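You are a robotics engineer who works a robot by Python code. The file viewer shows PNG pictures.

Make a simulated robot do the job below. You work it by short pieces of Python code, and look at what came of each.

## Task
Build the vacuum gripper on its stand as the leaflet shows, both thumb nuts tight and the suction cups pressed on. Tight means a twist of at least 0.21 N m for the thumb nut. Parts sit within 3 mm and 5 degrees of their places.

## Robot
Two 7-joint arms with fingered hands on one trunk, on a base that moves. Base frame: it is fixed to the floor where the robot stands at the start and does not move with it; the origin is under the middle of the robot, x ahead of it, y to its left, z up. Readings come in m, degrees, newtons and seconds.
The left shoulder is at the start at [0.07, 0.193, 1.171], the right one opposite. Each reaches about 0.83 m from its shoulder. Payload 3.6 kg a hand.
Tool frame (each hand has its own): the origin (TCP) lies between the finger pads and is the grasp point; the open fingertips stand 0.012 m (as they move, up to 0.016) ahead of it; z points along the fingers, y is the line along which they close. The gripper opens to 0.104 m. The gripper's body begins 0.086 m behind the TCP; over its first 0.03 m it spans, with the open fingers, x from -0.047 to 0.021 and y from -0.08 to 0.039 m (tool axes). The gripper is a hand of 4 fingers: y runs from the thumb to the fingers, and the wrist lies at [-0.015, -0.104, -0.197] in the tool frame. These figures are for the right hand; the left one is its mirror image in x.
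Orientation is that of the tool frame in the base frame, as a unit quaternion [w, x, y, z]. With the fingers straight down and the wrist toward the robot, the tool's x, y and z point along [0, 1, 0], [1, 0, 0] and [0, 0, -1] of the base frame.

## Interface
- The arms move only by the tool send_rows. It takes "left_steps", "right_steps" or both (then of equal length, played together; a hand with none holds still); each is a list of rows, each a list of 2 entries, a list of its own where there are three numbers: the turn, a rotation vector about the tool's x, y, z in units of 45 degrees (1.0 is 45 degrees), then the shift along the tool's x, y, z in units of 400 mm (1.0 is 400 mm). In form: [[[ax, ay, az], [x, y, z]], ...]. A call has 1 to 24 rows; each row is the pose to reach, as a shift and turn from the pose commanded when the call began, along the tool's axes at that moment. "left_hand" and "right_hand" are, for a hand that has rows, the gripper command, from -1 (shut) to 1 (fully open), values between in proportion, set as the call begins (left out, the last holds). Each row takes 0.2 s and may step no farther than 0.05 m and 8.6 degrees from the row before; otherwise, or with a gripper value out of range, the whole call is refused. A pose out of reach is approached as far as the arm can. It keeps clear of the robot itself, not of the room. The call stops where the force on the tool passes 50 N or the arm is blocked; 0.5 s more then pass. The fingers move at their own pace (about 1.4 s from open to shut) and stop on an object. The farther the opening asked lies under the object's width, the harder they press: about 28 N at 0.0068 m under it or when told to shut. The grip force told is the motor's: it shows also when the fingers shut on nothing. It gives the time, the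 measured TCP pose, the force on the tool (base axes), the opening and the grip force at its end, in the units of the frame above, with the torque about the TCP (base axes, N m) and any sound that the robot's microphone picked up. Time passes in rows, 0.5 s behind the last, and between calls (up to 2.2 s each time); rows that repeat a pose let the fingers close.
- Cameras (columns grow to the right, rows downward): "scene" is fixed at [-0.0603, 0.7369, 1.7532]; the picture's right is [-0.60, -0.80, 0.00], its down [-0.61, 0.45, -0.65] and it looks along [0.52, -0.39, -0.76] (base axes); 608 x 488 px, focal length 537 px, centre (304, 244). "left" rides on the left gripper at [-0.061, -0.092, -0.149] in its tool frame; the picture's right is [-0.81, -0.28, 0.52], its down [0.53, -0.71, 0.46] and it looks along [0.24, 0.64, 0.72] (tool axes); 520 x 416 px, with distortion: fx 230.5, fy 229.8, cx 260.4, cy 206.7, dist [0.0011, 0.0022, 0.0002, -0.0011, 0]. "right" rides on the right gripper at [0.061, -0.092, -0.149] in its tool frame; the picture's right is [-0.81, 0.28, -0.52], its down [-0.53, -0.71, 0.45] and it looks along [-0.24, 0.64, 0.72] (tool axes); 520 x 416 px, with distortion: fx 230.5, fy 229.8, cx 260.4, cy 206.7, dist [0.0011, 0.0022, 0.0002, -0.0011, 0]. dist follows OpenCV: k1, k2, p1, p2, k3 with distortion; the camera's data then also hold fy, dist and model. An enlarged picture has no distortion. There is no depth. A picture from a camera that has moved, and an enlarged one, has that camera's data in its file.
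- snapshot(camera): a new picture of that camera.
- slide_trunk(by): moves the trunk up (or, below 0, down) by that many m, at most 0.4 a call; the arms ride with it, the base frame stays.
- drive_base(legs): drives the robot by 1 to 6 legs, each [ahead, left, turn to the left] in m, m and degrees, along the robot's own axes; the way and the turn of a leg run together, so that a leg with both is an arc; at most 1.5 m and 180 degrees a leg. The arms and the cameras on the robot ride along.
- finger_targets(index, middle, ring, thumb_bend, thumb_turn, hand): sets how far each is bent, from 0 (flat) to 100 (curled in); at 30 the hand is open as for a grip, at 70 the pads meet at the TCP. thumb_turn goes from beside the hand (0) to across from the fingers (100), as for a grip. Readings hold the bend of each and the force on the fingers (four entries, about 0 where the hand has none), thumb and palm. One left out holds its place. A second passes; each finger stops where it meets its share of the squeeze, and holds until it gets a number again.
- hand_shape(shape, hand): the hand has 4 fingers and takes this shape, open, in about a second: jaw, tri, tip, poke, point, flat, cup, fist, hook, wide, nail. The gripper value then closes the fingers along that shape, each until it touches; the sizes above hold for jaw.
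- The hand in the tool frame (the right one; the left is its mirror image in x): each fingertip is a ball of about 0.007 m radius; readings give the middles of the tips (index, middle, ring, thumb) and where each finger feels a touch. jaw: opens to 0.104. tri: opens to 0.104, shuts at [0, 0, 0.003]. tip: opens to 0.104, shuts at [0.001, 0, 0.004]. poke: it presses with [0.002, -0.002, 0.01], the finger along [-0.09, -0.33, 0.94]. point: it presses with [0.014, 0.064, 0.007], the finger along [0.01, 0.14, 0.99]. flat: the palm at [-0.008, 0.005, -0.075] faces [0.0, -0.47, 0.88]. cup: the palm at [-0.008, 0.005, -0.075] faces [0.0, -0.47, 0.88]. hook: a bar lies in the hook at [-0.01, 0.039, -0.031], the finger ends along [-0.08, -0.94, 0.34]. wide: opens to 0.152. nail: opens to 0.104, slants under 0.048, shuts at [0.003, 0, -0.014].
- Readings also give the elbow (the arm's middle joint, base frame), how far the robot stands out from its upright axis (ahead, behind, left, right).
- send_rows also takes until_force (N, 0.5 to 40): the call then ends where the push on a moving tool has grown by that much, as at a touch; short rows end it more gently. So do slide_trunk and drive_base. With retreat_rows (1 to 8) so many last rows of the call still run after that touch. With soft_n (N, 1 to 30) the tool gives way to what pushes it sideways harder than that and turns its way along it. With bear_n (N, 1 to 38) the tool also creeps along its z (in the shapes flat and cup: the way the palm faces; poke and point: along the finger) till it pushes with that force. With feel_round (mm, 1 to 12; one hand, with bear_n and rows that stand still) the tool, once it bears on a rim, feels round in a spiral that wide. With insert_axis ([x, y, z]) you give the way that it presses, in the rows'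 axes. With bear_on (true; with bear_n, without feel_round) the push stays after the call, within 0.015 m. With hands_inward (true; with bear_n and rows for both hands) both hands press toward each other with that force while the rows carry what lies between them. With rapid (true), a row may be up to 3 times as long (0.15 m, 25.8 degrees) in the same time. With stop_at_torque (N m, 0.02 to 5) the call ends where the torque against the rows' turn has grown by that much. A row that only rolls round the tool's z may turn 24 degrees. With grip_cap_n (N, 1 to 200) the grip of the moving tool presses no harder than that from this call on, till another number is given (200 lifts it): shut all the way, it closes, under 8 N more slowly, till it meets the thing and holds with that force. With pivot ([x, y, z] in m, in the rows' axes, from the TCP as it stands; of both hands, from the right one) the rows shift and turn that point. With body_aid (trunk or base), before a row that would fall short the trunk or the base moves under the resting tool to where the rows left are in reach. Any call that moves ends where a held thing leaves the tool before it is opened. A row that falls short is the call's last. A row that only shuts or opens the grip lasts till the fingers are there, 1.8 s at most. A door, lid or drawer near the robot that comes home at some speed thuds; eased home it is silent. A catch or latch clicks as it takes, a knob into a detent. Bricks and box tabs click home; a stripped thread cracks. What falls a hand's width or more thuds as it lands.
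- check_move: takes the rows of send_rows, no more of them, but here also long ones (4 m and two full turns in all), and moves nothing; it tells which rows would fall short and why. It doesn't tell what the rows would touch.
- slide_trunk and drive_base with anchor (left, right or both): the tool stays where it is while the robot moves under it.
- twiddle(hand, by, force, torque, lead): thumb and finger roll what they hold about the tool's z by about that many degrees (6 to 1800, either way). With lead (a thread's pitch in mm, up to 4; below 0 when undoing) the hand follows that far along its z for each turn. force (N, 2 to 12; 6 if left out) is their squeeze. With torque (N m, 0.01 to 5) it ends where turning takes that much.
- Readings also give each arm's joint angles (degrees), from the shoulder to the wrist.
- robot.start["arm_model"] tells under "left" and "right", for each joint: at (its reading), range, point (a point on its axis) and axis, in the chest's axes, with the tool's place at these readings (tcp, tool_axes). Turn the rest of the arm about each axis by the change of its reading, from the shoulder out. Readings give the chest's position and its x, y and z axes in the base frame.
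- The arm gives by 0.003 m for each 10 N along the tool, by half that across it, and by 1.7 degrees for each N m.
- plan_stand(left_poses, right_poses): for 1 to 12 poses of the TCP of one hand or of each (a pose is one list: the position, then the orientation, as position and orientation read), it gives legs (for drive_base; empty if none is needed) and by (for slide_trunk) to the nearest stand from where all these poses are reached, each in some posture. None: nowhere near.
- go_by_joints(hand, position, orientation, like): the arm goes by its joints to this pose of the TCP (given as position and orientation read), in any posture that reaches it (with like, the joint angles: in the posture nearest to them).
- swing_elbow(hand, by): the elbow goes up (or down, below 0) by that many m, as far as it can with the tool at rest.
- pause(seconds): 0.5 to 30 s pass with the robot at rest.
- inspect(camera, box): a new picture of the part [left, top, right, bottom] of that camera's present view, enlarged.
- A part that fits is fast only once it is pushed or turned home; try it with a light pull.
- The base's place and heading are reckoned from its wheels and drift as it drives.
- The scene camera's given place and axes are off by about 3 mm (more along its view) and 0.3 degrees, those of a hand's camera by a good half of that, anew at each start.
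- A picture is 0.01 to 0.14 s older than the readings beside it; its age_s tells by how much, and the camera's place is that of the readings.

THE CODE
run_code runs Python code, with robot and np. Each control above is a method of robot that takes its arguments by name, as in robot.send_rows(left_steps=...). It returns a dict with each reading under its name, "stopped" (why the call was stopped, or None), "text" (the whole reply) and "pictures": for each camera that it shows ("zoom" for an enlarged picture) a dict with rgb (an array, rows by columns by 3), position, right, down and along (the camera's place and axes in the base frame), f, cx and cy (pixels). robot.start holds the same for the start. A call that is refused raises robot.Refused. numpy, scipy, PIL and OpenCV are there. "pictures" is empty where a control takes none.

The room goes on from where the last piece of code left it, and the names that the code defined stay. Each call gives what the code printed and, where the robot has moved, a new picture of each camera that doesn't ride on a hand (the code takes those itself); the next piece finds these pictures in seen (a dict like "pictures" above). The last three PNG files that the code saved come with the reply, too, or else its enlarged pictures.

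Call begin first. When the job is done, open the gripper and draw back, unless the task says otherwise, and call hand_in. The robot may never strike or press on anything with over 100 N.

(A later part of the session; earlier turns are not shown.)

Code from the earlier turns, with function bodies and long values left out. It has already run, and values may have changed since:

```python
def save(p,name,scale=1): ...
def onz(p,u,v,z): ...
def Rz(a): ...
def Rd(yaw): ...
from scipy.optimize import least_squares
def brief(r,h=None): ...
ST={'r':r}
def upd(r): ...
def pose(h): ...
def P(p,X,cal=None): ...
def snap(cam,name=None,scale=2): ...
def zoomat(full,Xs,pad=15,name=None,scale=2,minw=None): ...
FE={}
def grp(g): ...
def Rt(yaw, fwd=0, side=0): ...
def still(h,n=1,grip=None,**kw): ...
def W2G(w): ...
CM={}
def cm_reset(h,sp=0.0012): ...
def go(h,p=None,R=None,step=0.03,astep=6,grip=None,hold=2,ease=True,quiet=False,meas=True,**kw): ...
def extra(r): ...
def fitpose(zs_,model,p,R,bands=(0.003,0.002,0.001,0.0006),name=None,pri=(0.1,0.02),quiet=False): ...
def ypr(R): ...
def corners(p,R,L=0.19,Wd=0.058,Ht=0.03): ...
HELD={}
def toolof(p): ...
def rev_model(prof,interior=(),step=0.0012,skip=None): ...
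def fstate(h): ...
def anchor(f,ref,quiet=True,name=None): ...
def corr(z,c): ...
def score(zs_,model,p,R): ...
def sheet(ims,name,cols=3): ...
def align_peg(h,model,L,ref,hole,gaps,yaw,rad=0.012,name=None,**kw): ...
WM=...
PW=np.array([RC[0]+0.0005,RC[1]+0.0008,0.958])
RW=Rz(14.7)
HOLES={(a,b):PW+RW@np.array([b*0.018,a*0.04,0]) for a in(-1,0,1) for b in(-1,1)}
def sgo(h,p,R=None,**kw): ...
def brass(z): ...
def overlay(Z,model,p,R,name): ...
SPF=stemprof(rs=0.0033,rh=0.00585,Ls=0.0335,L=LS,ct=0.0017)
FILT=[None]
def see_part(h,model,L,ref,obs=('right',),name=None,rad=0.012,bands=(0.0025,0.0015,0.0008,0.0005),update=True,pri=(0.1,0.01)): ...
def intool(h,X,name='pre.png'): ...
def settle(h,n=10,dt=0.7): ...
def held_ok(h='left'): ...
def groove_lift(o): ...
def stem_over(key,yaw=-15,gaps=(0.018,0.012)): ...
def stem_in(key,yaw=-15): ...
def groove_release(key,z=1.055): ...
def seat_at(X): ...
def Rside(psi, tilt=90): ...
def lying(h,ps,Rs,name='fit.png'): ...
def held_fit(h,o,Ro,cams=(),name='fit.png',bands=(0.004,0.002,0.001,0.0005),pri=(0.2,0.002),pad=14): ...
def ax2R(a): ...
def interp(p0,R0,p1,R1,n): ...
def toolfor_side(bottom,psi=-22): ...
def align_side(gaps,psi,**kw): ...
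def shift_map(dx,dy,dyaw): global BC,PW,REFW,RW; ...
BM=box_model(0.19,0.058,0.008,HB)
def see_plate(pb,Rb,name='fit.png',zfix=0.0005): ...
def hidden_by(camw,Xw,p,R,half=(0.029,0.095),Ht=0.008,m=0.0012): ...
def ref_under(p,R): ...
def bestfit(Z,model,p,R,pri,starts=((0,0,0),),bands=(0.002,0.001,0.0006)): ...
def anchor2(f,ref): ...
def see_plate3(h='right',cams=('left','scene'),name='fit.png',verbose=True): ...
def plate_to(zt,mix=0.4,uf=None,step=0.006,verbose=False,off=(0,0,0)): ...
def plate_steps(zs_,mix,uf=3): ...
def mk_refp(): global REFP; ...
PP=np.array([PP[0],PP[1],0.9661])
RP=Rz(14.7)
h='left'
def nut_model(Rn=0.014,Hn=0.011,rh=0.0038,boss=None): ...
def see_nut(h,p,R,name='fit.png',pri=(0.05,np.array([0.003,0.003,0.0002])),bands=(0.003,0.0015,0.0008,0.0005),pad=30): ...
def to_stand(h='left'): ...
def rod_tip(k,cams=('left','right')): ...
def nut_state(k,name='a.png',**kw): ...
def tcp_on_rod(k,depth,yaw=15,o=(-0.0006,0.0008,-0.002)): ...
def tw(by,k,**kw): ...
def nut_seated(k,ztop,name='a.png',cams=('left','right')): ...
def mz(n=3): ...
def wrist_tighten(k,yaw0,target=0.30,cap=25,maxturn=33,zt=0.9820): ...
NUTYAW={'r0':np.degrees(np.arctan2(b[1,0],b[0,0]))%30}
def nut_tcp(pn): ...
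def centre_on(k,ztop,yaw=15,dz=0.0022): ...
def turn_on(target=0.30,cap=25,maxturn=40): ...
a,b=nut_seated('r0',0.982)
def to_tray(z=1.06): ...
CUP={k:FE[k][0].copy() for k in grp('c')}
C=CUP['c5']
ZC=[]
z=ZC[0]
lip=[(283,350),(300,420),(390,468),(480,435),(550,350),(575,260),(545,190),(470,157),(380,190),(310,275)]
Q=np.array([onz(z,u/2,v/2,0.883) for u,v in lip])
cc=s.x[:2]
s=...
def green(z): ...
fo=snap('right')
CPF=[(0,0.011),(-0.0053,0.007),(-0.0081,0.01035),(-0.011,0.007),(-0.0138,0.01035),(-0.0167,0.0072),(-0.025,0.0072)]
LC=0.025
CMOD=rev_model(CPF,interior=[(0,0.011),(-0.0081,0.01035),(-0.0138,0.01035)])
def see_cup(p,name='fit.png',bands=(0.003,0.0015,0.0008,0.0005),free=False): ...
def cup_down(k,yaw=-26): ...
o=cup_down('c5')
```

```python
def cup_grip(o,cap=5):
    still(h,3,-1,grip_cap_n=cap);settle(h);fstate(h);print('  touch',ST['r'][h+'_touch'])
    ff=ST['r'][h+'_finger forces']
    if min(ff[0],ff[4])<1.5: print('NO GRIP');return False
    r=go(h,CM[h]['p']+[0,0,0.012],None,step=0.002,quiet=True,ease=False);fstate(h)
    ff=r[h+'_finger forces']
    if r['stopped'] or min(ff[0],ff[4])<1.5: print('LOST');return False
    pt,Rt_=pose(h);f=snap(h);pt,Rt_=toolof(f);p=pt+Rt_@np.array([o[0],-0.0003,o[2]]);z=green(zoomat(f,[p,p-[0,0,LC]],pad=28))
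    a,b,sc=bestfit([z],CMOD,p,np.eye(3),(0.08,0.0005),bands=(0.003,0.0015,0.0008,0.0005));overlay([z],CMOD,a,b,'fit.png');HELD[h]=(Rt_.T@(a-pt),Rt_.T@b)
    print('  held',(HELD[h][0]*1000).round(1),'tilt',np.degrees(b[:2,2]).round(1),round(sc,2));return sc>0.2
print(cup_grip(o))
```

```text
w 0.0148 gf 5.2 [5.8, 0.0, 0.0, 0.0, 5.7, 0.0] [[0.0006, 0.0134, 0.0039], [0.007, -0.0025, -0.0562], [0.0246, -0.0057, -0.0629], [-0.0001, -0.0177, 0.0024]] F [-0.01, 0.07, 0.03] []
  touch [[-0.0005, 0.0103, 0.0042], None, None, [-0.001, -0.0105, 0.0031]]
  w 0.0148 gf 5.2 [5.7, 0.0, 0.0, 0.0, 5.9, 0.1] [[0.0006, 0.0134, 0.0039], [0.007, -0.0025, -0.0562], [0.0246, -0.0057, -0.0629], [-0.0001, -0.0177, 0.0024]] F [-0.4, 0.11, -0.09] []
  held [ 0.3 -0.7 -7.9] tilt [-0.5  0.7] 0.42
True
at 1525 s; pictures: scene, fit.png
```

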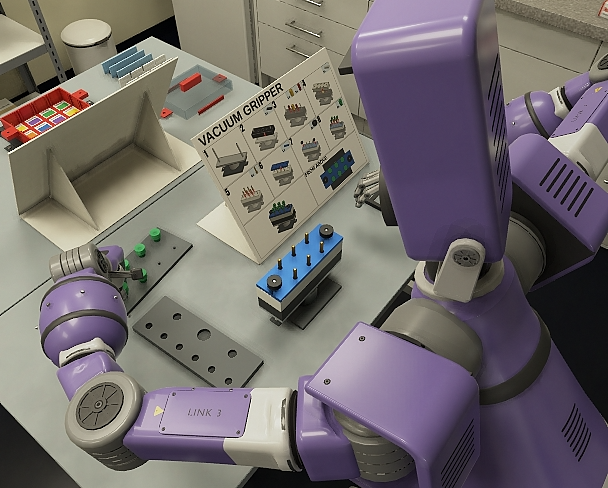

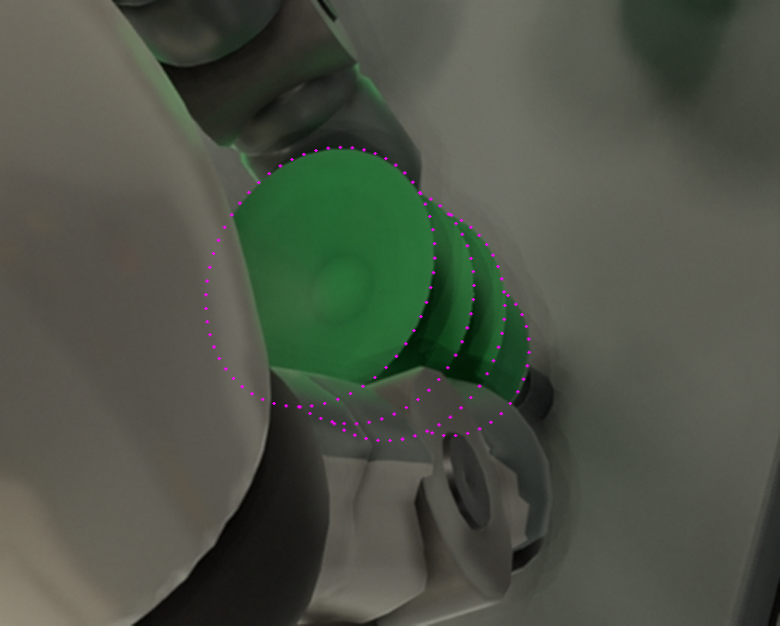

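```python
SMT=rev_model(SPF,skip=lambda Pt:Pt[:,2]<-0.022);TIP={k:HOLES[k]+[0,0,0.0334] for k in HOLES}
def stem_tip(key,cams=('left','right'),name='chk.png'):
    p=TIP[key];box=[p+np.array([a*0.006,b*0.006,-c_*0.025]) for a in(-1,1) for b in(-1,1) for c_ in(0,1)];Z=[]
    for cam in cams:
        fo=snap(cam);Z.append(brass(corr(zoomat(fo,box,pad=5),anchor(fo,REFP))))
    p1,R1=fitpose(Z,SMT,p,np.eye(3),quiet=True,pri=(0.02,0.002),bands=(0.002,0.001,0.0005));overlay(Z,SMT,p1,R1,name);sc=[round(float(score([z],SMT,p1,R1)),2) for z in Z]
    print(' stem',key,'tip-nominal',((p1-HOLES[key]-[0,0,0.0334])*1000).round(1),'tilt',np.degrees(R1[:2,2]).round(1),sc);return p1,sc
def cup_over(key,yaw=-33):
    c=CM[h]['p'];go(h,(c[0],c[1],0.935),None,step=0.012,quiet=True,hold=0);sgo(h,(0.56,0.58,0.965),-28,step=0.025,quiet=True)
    r=upd(robot.slide_trunk(by=0.105));cm_reset('left');cm_reset('right');print(r['stopped'],r['chest position'],r['left_position'],r['right_position'],r['left_finger forces'],r['left_joint angles'])
    if r['left_joint angles'][2]>-65: r=upd(robot.swing_elbow(hand='left',by=0.08));cm_reset(h);print(r['left_joint angles'])
    T_=TIP[key];sgo(h,(T_[0]+0.005,T_[1]+0.025,1.062),yaw,step=0.025,quiet=True,hold=3)
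    p1,sc=stem_tip(key)
    if min(sc)>0.3 and np.linalg.norm(p1-T_)<0.002: TIP[key]=p1
    FILT[0]=green
    return align_peg(h,CMOD,LC,REFP,TIP[key],[0.022,0.010,0.005,0.003,0.0015],yaw,rad=0.011,name='a.png')
p,R=cup_over((1,1));fstate(h);brief(ST['r'],h)
```

```text
None [0.057, 0.3268, 1.3033] [0.56, 0.579, 1.0662] [0.4903, 0.1092, 1.0175] [5.3, 0.0, 0.0, 0.0, 5.3, 0.0] [74.8, 38.7, -57.3, 89.9, 69.5, -67.8, -0.1]
[96.3, 43.4, -89.2, 89.7, 84.2, -50.9, 4.5]
 stem (1, 1) tip-nominal [-0.8  1.2 -0.1] tilt [2. 8.] [0.13, 0.64]
  gap 22: bottom-hole [-0.2  0.2 23.2] tilt [-0.5 -0.6] score [0.28, 0.29] inhand [ 0.8  0.7 -7.1]
  gap 10: bottom-hole [-0.7 -1.  10.5] tilt [-0.6  0. ] score [0.27, 0.3] inhand [ 0.7  0.6 -7.3]
  gap 5: bottom-hole [-0.7 -0.5  5.4] tilt [0.2 0.2] score [0.33, 0.32] inhand [ 0.6  0.6 -7.2]
  gap 3: bottom-hole [-0.   0.2  4. ] tilt [0.  0.2] score [0.31, 0.31] inhand [ 0.6  0.5 -7.3]
  gap 2: bottom-hole [-0.1  0.3  2. ] tilt [0.1 0.1] score [0.3, 0.33] inhand [ 0.6  0.5 -7.3]
  w 0.0136 gf 4.8 [5.2, 0.1, 0.1, 0.1, 5.2, 0.1] [[0.0001, 0.0149, 0.0035], [0.0081, -0.0034, -0.0573], [0.0252, -0.0051, -0.0638], [0.0007, -0.0161, 0.0031]] F [0.51, 0.13, -0.2] []
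t=1539.3 stopped=None
 left: p=[0.4548, 0.3979, 1.01] yaw=-32.9 tilt=1.3 F=[-0.6, -0.3, 0.3] M=[-0.03, 0.0, -0.02] w=0.0136 gf=4.8 q=[89.7, 32.4, -95.1, 116.0, 52.5, -56.5, 45.5]
at 1539 s; pictures: scene, chk.png, a.png
```

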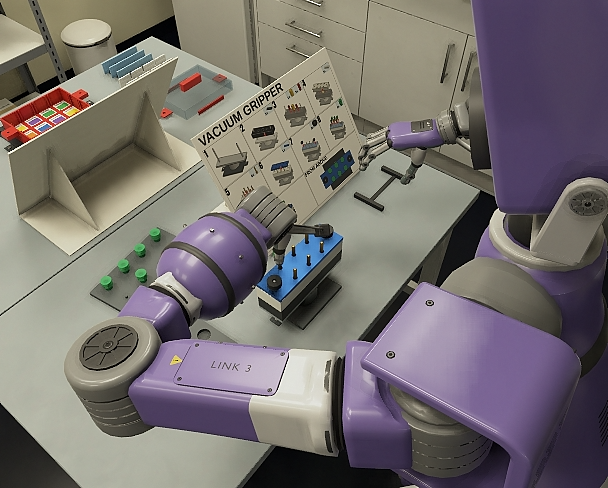

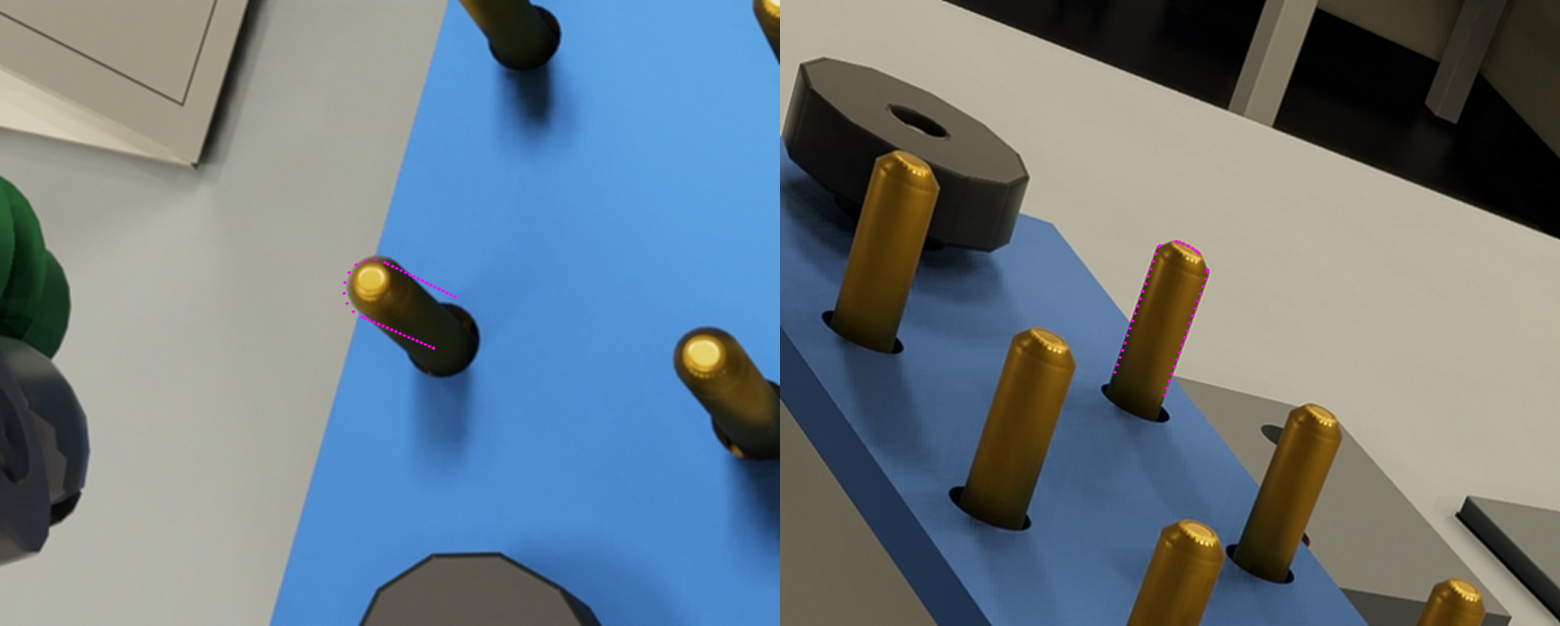

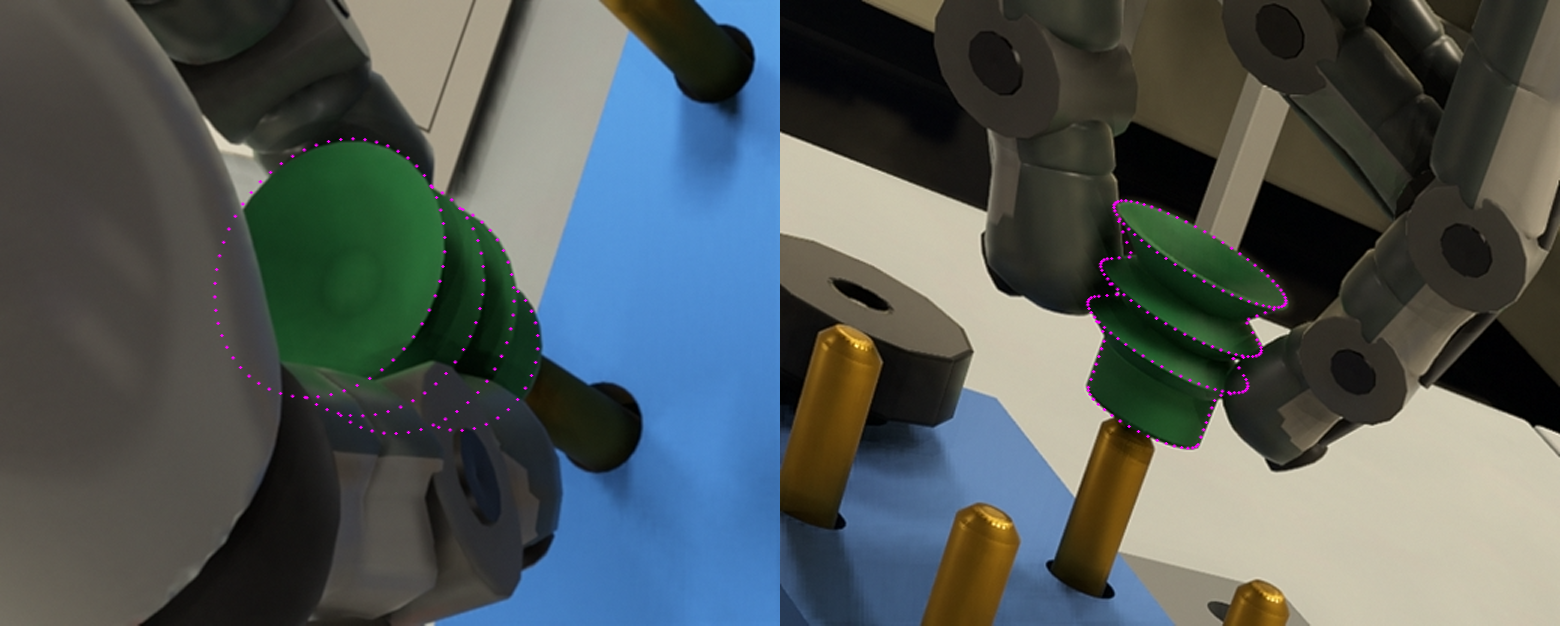

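```python
go(h,CM[h]['p']+[0,0,0.02],None,step=0.008,quiet=True,hold=0);sgo(h,(0.475,0.42,1.055),-30,quiet=True,hold=3)
fl=snap('left');fr=snap('right');fs=snap('scene')
def wb_only(camp):
    Pt,Tn=WM(camp);ok=Pt[:,2]<-0.002;return Pt[ok],Tn[ok]
for f in (fl,fr,fs):
    z=corr(zoomat(f,corners(PP,RP,Ht=0.038),pad=6),anchor(f,REFP))
    a,b=fitpose([z],BM,PP,RP,pri=(np.array([1e-4,1e-4,0.01]),np.array([0.002,0.002,1e-5])),quiet=True);a2,b2=fitpose([z],wb_only,PW,RW,pri=(np.array([1e-4,1e-4,0.01]),np.array([0.002,0.002,1e-5])),quiet=True)
    print(f['cam'],'plate',((a-PP)*1000).round(2),ypr(b)[:9],'block',((a2-PW)*1000).round(2),ypr(b2)[:9])
def brass2(z):
    a=np.asarray(z['rgb']).astype(np.float32);s=(a[...,0]-a[...,2])/(a[...,0]+a[...,2]+12)
    g=np.clip((s+0.3)/0.4,0,1)*0.5+np.clip((s-0.2)/0.3,0,1)*0.5;z=dict(z);z['orig']=z['rgb'];z['rgb']=np.repeat((((4.5+12*g)**2-20))[...,None],3,2);return z
def all_tips(fs_,keys,name='chk.png'):
    cs=[anchor(f,REFP) for f in fs_];ims=[];out={}
    m=rev_model(SPF,skip=lambda Pt:Pt[:,2]<-0.012)
    for key in keys:
        p=HOLES[key]+[0,0,0.0334];box=[p+np.array([a*0.006,b*0.006,-c_*0.02]) for a in(-1,1) for b in(-1,1) for c_ in(0,1)]
        Z=[brass2(corr(zoomat(f,box,pad=5),c)) for f,c in zip(fs_,cs)]
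        p1,R1=fitpose(Z,m,p,np.eye(3),quiet=True,pri=(1e-5,np.array([0.002,0.002,0.0003])),bands=(0.002,0.001,0.0005));sc=[round(float(score([z],m,p1,R1)),2) for z in Z]
        print(key,((p1-p)*1000).round(1),sc);out[key]=p1
        for z,im in zip(Z,overlay(Z,m,p1,R1,None)):
            u,v=(P(z,p1-[0,0,0.006])*1.5).astype(int);ims.append(im[max(v-120,0):v+120,max(u-120,0):u+120])
    sheet(ims,name,6);return out
tips=all_tips([fl,fr,fs],list(HOLES))
```

```text
left plate [ 0.01 -0.01 -0.  ] yaw 14.67 block [-0.32 -0.22  0.  ] yaw 15.03
right plate [ 0.02  0.02 -0.01] yaw 14.66 block [-0.47 -0.21 -0.  ] yaw 14.89
scene plate [ 0.    0.01 -0.  ] yaw 14.68 block [-0.42 -0.16  0.  ] yaw 14.97
(-1, -1) [-0.1 -0.2  0.2] [0.37, 0.7, 0.14]
(-1, 1) [-0.2 -0.1  0.1] [0.35, 0.61, 0.24]
(0, -1) [-0.5 -0.2  0. ] [0.43, 0.68, 0.3]
(0, 1) [-0.6 -0.   0.1] [0.35, 0.63, 0.46]
(1, -1) [-1.2 -0.2 -0.1] [0.62, 0.45, 0.23]
(1, 1) [-1.   0.2  0. ] [0.41, 0.69, 0.48]
at 1542 s; pictures: scene, chk.png
```

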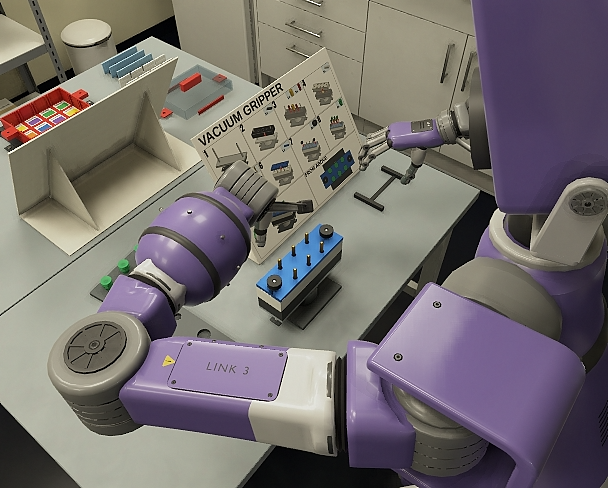

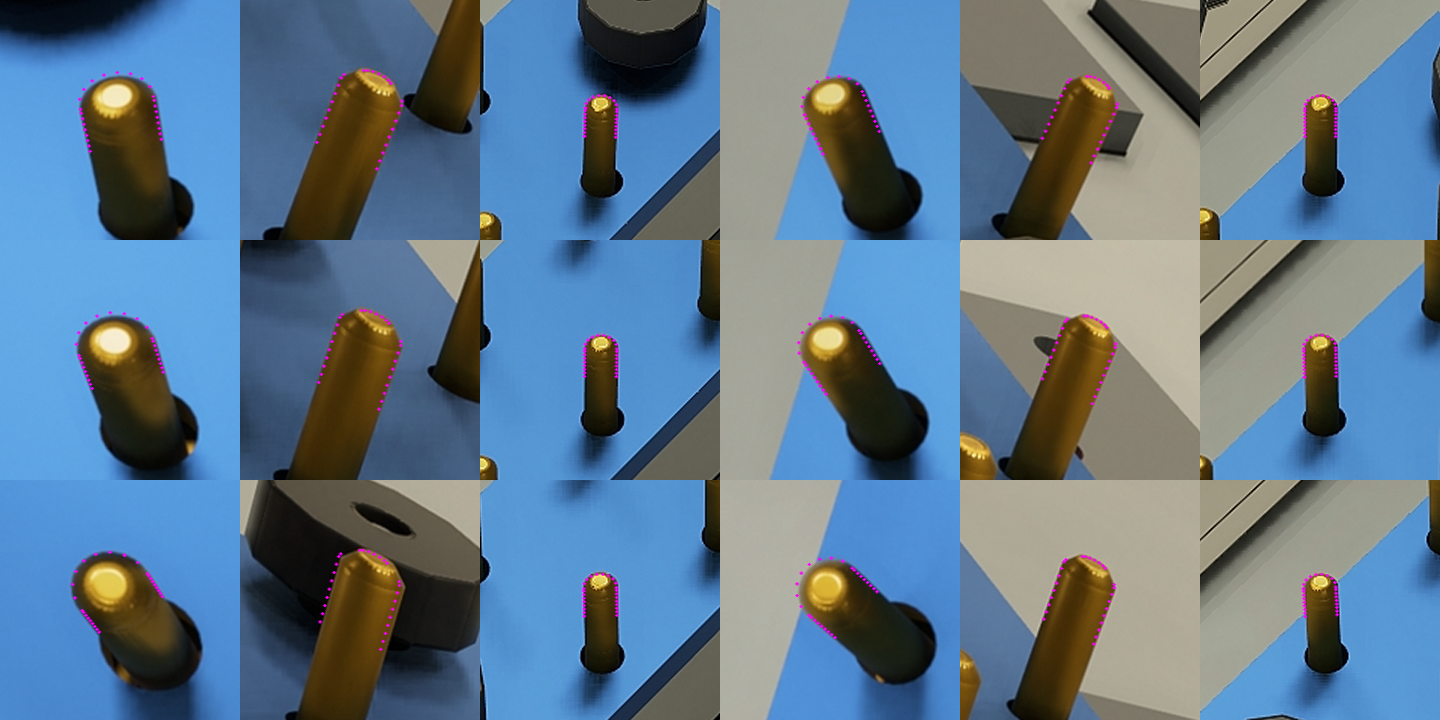

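```python
PW=PW+[-0.0004,-0.0002,0];RW=Rz(14.97);mk_refp()
TIP=dict(tips);TIP[(1,-1)]=HOLES[(1,-1)]+[-0.0008,-0.0002,0.0334];TIP[(1,1)]=HOLES[(1,1)]+[-0.0009,0.0001,0.0334]
for k in TIP: TIP[k][2]=0.9914
key=(1,1);yaw=-33
p,R=align_peg(h,CMOD,LC,REFP,TIP[key],[0.020,0.008,0.004,0.002],yaw,rad=0.011,name='a.png')
def cup_state(key,name='a.png',**kw):
    p,R,pt,Rt_,sc=see_part(h,CMOD,LC,REFP,rad=0.011,name=name,**kw);r=ST['r']
    print('  bottom-tip',((p-LC*R[:,2]-TIP[key])*1000).round(1),'tilt',np.degrees(R[:2,2]).round(1),'inhand',(HELD[h][0]*1000).round(1),sc,'F',r.get(h+'_mean force',r[h+'_contact_force']),r[h+'_finger forces'],[e[:60] for e in extra(r) if 'allow a turn' not in e])
    return p,R,pt,Rt_
def cup_lower(key,depths,uf=2.5):
    Rkeep=CM[h]['R'].copy();okeep=HELD[h][0].copy()
    for d in depths:
        r=go(h,TIP[key]+[0,0,LC-d]-Rkeep@okeep,Rkeep,step=0.001,ease=False,meas=False,quiet=True,hold=3,until_force=uf)
        p,R,pt,Rt_=cup_state(key);F=r.get(h+'_mean force',r[h+'_contact_force'])
        if r['stopped'] or F[2]>uf*0.6 or np.degrees(np.arccos(R[2,2]))>5: break
    return p,R
p,R=cup_lower(key,[0.001,0.003,0.005,0.007,0.009])
```

```text
gap 20: bottom-hole [-0.4  0.7 21.2] tilt [-0.   0.1] score [0.28, 0.35] inhand [ 0.5  0.6 -7.2]
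  gap 8: bottom-hole [ 0.2 -0.3  8.7] tilt [ 0.  -0.2] score [0.32, 0.32] inhand [ 0.6  0.5 -7.3]
  gap 4: bottom-hole [ 0.2 -0.2  4.6] tilt [-0.2 -0.1] score [0.33, 0.35] inhand [ 0.6  0.5 -7.3]
  gap 2: bottom-hole [ 0.2 -0.2  2.6] tilt [-0.  -0.2] score [0.33, 0.37] inhand [ 0.6  0.5 -7.2]
  bottom-tip [ 0.3 -0.1 -1. ] tilt [ 0.  -0.2] inhand [ 0.6  0.5 -7.3] [0.34, 0.39] F [-0.04, -0.15, -0.05] [5.2, 0.0, 0.0, 0.1, 5.2, 0.0] []
  bottom-tip [ 0.3 -0.1 -3.1] tilt [ 0.1 -0.4] inhand [ 0.6  0.5 -7.3] [0.35, 0.38] F [0.11, -0.11, 0.51] [5.3, 0.0, 0.0, 0.1, 5.2, 0.0] []
  bottom-tip [ 0.3  0.  -5.2] tilt [ 0.3 -0.4] inhand [ 0.6  0.5 -7.2] [0.35, 0.41] F [-0.16, -0.26, -0.22] [5.2, 0.0, 0.0, 0.1, 5.3, 0.0] []
  bottom-tip [-0.2 -0.9 -7.7] tilt [0.  0.1] inhand [ 0.7  0.4 -7.2] [0.29, 0.37] F [-0.02, -0.1, 0.25] [5.2, 0.0, 0.0, 0.0, 5.2, 0.1] []
  bottom-tip [ 0.3 -0.2 -8.4] tilt [0.1 0.3] inhand [ 0.7  0.4 -7.3] [0.28, 0.42] F [0.04, 0.28, 0.68] [5.3, 0.0, 0.0, 0.0, 5.3, 0.0] []
at 1553 s; pictures: scene, a.png
```

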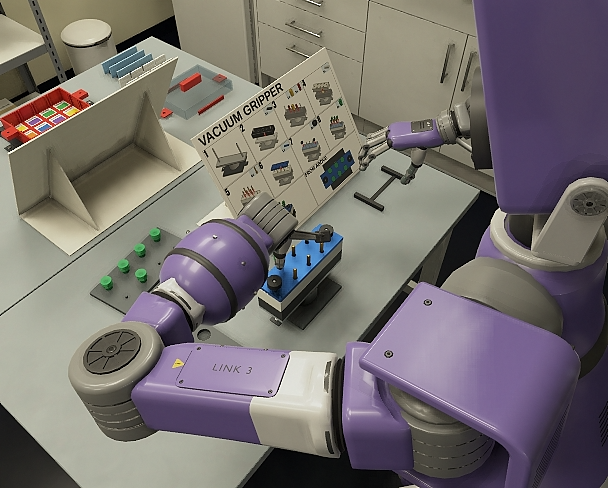

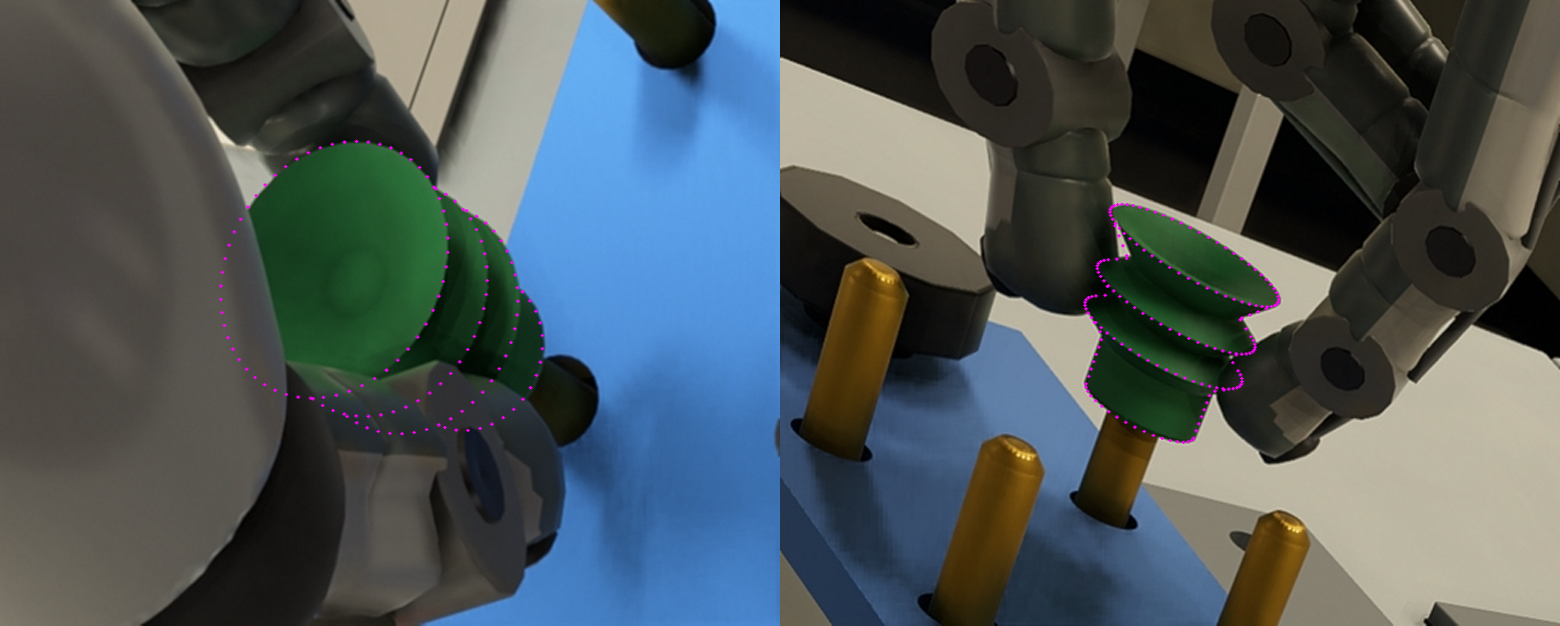

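```python
p,R=cup_lower(key,[0.0105,0.012,0.0135,0.015],uf=3)
```

```text
bottom-tip [ 0.2 -0.2 -8.4] tilt [0.1 0.1] inhand [ 0.6  0.3 -7.7] [0.27, 0.43] F [-0.35, 0.01, 2.33] [5.4, 0.1, 0.0, 0.1, 5.6, 0.0] []
at 1554 s; pictures: scene, a.png
```

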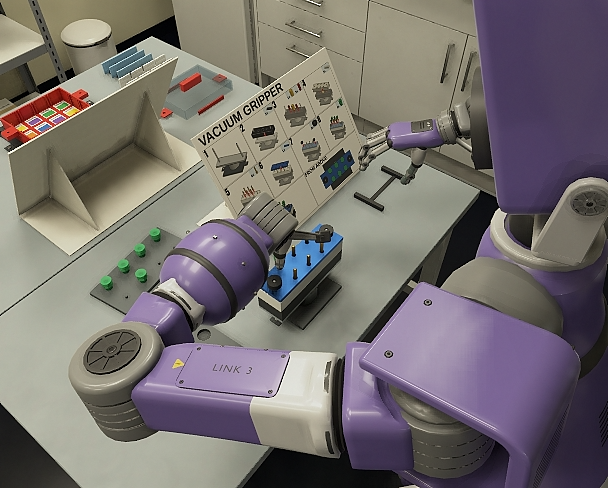

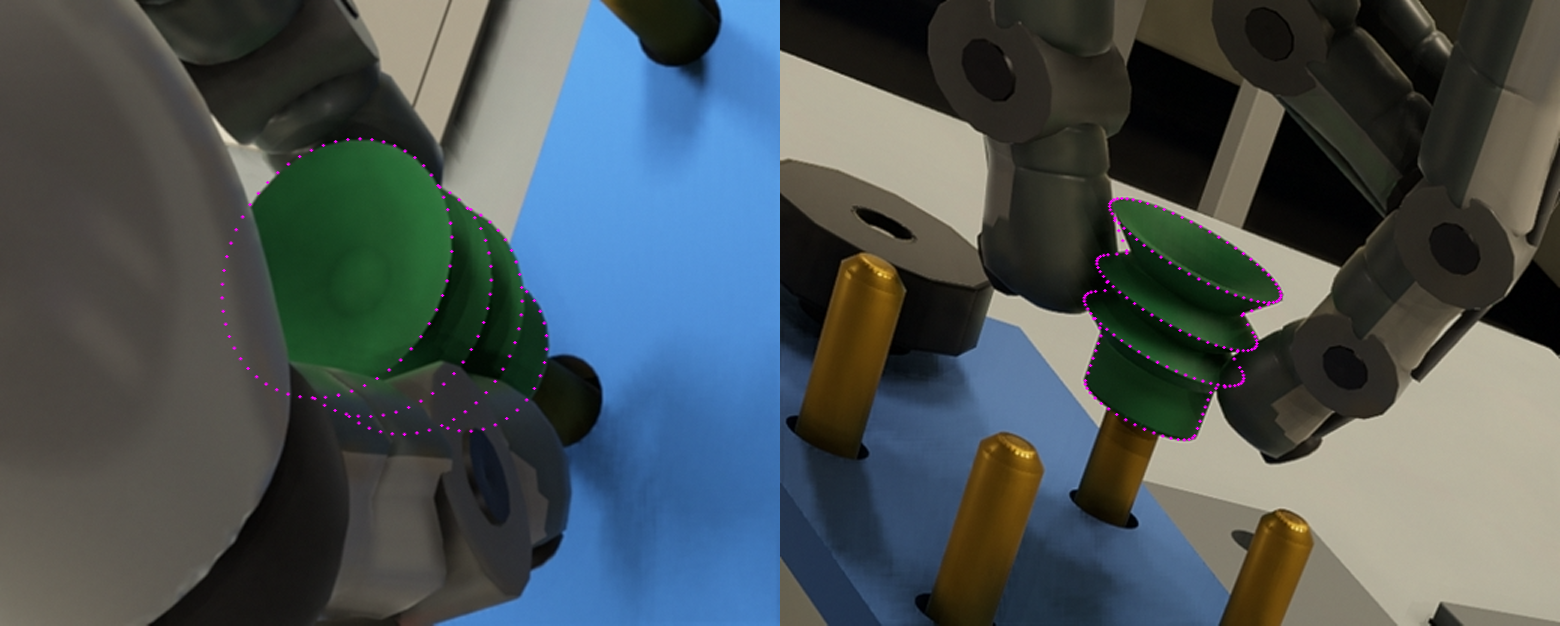

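```python
still(h,3,-1,grip_cap_n=15);settle(h);cup_state(key)
for i in range(5):
    r=go(h,CM[h]['p']-[0,0,0.0014],None,step=0.0007,ease=False,meas=False,quiet=True,hold=3)
    p,R,pt,Rt_=cup_state(key);F=r.get(h+'_mean force',r[h+'_contact_force'])
    if r['stopped'] or F[2]>14 or np.hypot(F[0],F[1])>5: break
```

```text
bottom-tip [ 0.2 -0.8 -8.1] tilt [ 0.2 -1. ] inhand [-0.2  0.8 -7.8] [0.26, 0.4] F [0.2, -0.03, 3.97] [14.4, 0.0, 0.0, 0.1, 14.7, 0.0] []
  bottom-tip [ 0.2 -1.1 -8. ] tilt [ 0.7 -1.1] inhand [-0.3  0.9 -8.1] [0.23, 0.36] F [-0.12, 0.27, 6.27] [14.6, 0.1, 0.1, 0.1, 15.3, 0.1] []
  bottom-tip [ 0.1 -1.  -8.1] tilt [-0.  -0.9] inhand [-0.2  0.8 -8.3] [0.26, 0.36] F [-0.25, 0.19, 8.34] [15.1, 0.1, 0.0, 0.1, 15.5, 0.0] []
  bottom-tip [ 0.2 -1.4 -7.9] tilt [ 0.3 -2. ] inhand [-0.7  1.1 -8.8] [0.25, 0.27] F [-0.49, 0.68, 12.06] [16.2, 0.0, 0.0, 0.0, 17.2, 0.0] []
left [0.4544 0.3976 0.9979] d=[ 2.2 -0.8  4.9] 0.2deg F=[-0.01, 1.22, 13.84] M=[-0.01, 0.04, -0.02] w=0.0134 gf=15.2 q=[87, 32, -95, 115, 49, -55, 45]
  bottom-tip [ 0.2 -1.5 -8.1] tilt [ 0.4 -1.5] inhand [-0.7  1.2 -8.8] [0.22, 0.34] F [-0.01, 1.22, 13.84] [16.3, 0.0, 0.1, 0.0, 17.7, 0.0] []
left [0.4545 0.3976 0.9977] d=[ 2.3 -0.8  6.1] 0.3deg F=[-0.35, 1.17, 15.54] M=[0.01, 0.03, -0.02] w=0.0135 gf=15.2 q=[87, 32, -95, 115, 49, -55, 45]
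  bottom-tip [ 0.3 -1.5 -8.1] tilt [ 0.4 -1.4] inhand [-0.6  1.1 -9. ] [0.22, 0.35] F [-0.35, 1.17, 15.54] [16.3, 0.0, 0.1, 0.0, 17.9, 0.1] []
at 1561 s; pictures: scene, a.png
```

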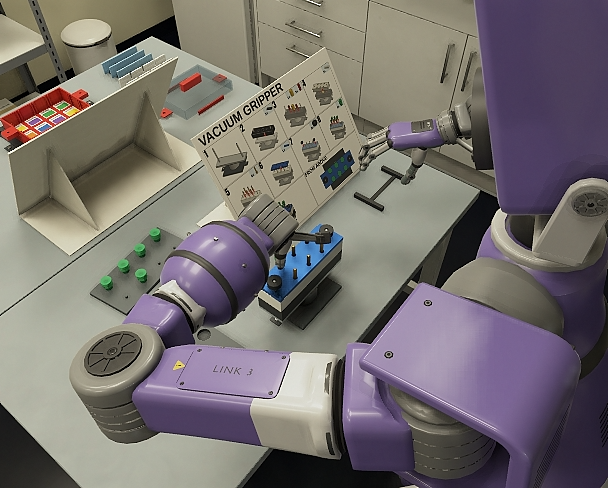

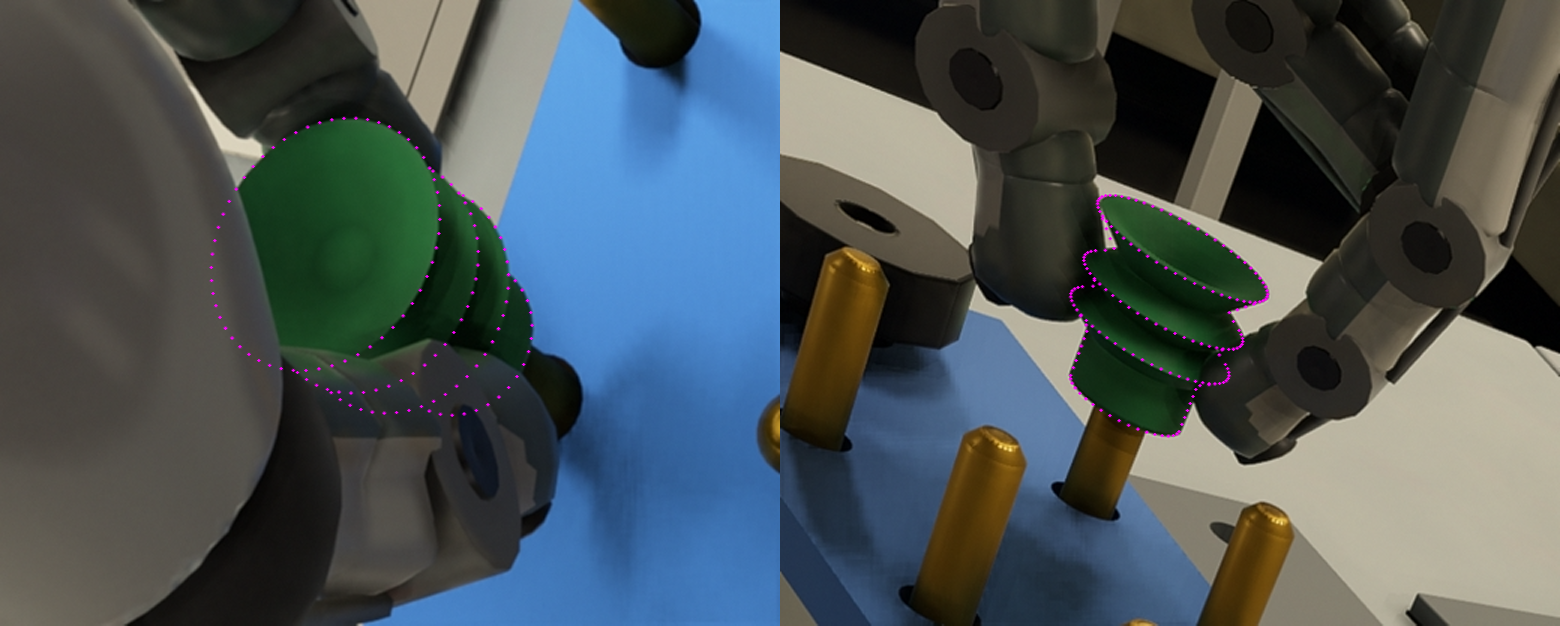

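```python
r=go(h,CM[h]['p']+[0,0,0.007],None,step=0.001,ease=False,meas=False,quiet=True,hold=3);cup_state(key)
for i in range(4):
    r=go(h,CM[h]['p']+[0,0,0.0013],None,step=0.0007,ease=False,meas=False,quiet=True,hold=3)
    p,R,pt,Rt_=cup_state(key);F=r.get(h+'_mean force',r[h+'_contact_force'])
    if r['stopped'] or F[2]<-2.5 or (p[2]-LC-TIP[key][2])>-0.0065: break
```

```text
bottom-tip [ 0.4 -1.4 -8. ] tilt [ 0.4 -1.3] inhand [-0.8  1.1 -8. ] [0.28, 0.38] F [0.16, 0.55, 4.29] [15.2, 0.0, 0.0, 0.0, 15.3, 0.0] []
  bottom-tip [ 0.2 -1.3 -7.9] tilt [ 0.3 -1.7] inhand [-0.6  1.  -8. ] [0.27, 0.37] F [0.2, 0.05, 2.49] [15.4, 0.0, 0.1, 0.0, 15.3, 0.2] []
  bottom-tip [ 0.4 -1.2 -7.8] tilt [ 0.4 -1.7] inhand [-0.5  1.  -7.9] [0.25, 0.33] F [0.76, 0.35, 0.2] [15.0, 0.1, 0.1, 0.1, 14.9, 0.1] []
  bottom-tip [ 0.3 -0.8 -7.5] tilt [ 0.3 -0.5] inhand [ 0.   0.4 -7.4] [0.25, 0.38] F [0.07, 0.04, -2.49] [13.9, 0.0, 0.1, 0.1, 13.9, 0.0] []
  bottom-tip [ 0.1 -0.2 -7.5] tilt [-0.3  0.2] inhand [ 0.1  0.2 -7. ] [0.28, 0.35] F [0.65, -0.8, -6.1] [13.9, 0.0, 0.0, 0.0, 13.3, 0.0] []
at 1567 s; pictures: scene, a.png
```

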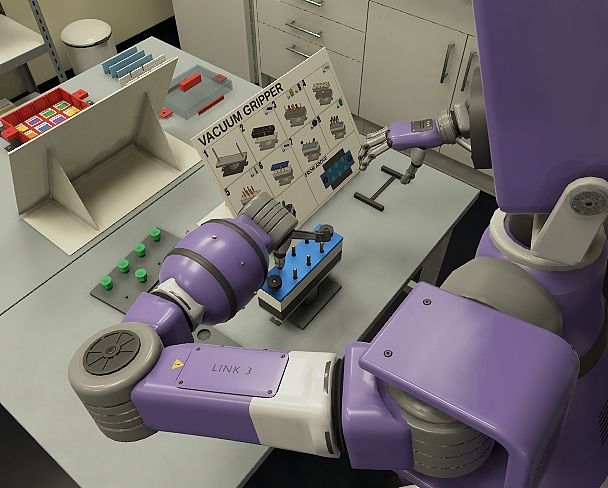

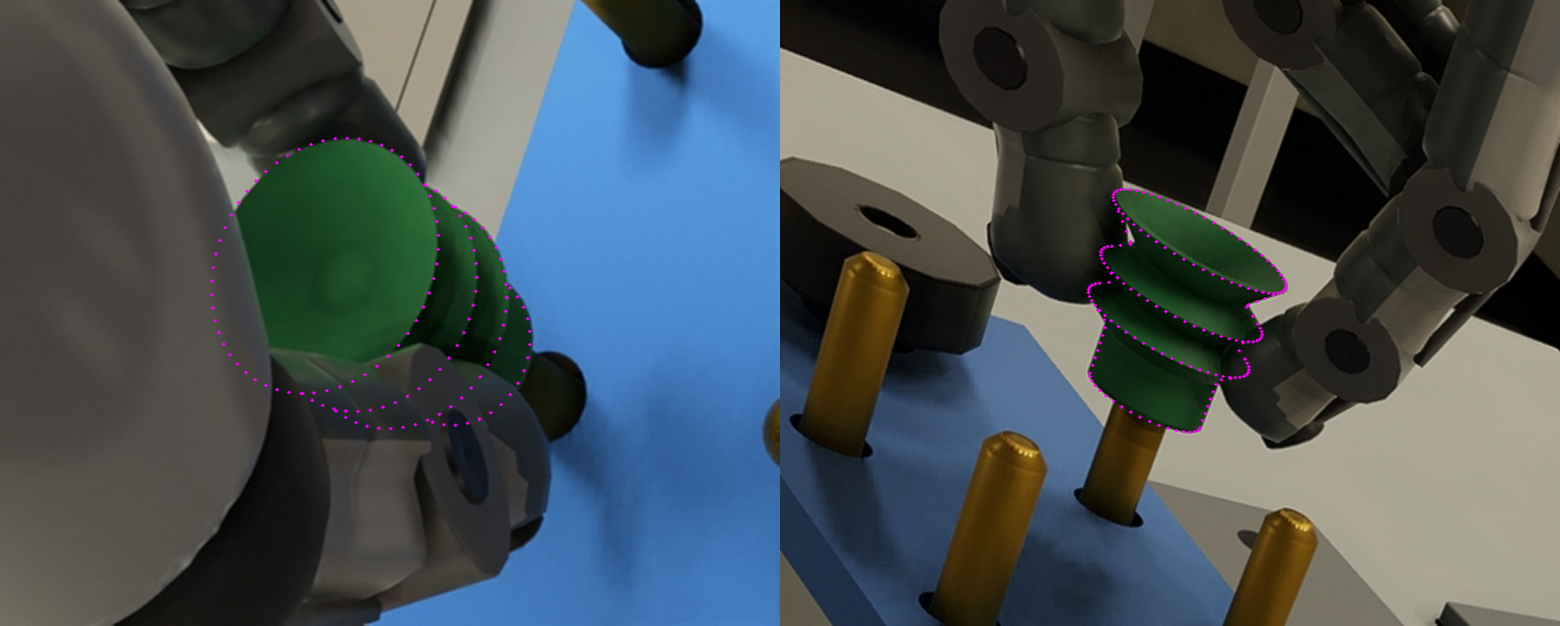

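```python
def fz(): r=ST['r'];return r.get(h+'_mean force',r[h+'_contact_force'])
def push_to(F,step=0.0014,n=10):
    sg=1 if fz()[2]<F else -1
    for i in range(n):
        r=go(h,CM[h]['p']-[0,0,sg*step],None,step=0.0007,ease=False,meas=False,quiet=True,hold=3) if False else None
        c=CM[h];d=c['R'].T@np.array([0,0,-sg*step])/0.4;rows=[[[0,0,0],list(map(float,d*t))] for t in(0.5,1,1,1,1)]
        r=upd(robot.send_rows(**{h+'_steps':rows}));c['p']=c['p']+[0,0,-sg*step];f=fz()
        if r['stopped'] or sg*(f[2]-F)>=0 or np.hypot(f[0],f[1])>6: break
    print('   push',F,'->',f,r[h+'_finger forces'],r['stopped'],[e[:80] for e in extra(r) if 'allow a turn' not in e]);return f
def cup_check(keys,cams=('left','right'),name='chk.png'):
    fs_=[snap(c) for c in cams];cs=[anchor(f,REFP) for f in fs_];ims=[];out={}
    for key in keys:
        p=TIP[key]+[0,0,LC-0.0083];box=[p+np.array([a*0.011,b*0.011,-c_*LC]) for a in(-1,1) for b in(-1,1) for c_ in(0,1)]
        Z=[green(corr(zoomat(f,box,pad=6),c)) for f,c in zip(fs_,cs)]
        p1,R1=fitpose(Z,CMOD,p,np.eye(3),quiet=True,pri=(0.05,0.003),bands=(0.0025,0.0012,0.0006));out[key]=(p1,R1)
        print(' cup',key,'bottom-tip',((p1-LC*R1[:,2]-TIP[key])*1000).round(1),'tilt',np.degrees(R1[:2,2]).round(1),[round(float(score([z],CMOD,p1,R1)),2) for z in Z]);ims+=overlay(Z,CMOD,p1,R1,None)
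    sheet(ims,name,2 if len(ims)<=4 else 4);return out
def cup_release(key):
    still(h,3,W2G(0.028),grip_cap_n=20);settle(h);fstate(h)
    c=CM[h]['p'];go(h,c+[0,0,0.024],None,step=0.006,quiet=True,hold=0,meas=False);go(h,(c[0],c[1],1.055),None,step=0.02,quiet=True,hold=0)
    sgo(h,(0.48,0.44,1.06),-25,quiet=True,hold=3);return cup_check([key])
push_to(9);push_to(2);cup_release(key)
```

```text
push 9 -> [-0.42, 0.36, 10.46] [15.3, 0.0, 0.0, 0.0, 16.0, 0.0] None []
   push 2 -> [-0.15, -0.13, 0.94] [14.8, 0.0, 0.0, 0.0, 14.8, 0.0] None []
  w 0.0286 gf 0.0 [0.1, 0.0, 0.0, 0.1, 0.0, 0.1] [[0.0001, 0.021, 0.0043], [0.0094, -0.0032, -0.0466], [0.025, -0.0073, -0.0546], [-0.0007, -0.0216, 0.0032]] F [0.07, 0.31, -0.02] []
 cup (1, 1) bottom-tip [-0.3 -0.1 -8. ] tilt [-0.9  0. ] [0.43, 0.34]
at 1586 s; pictures: scene, chk.png
```

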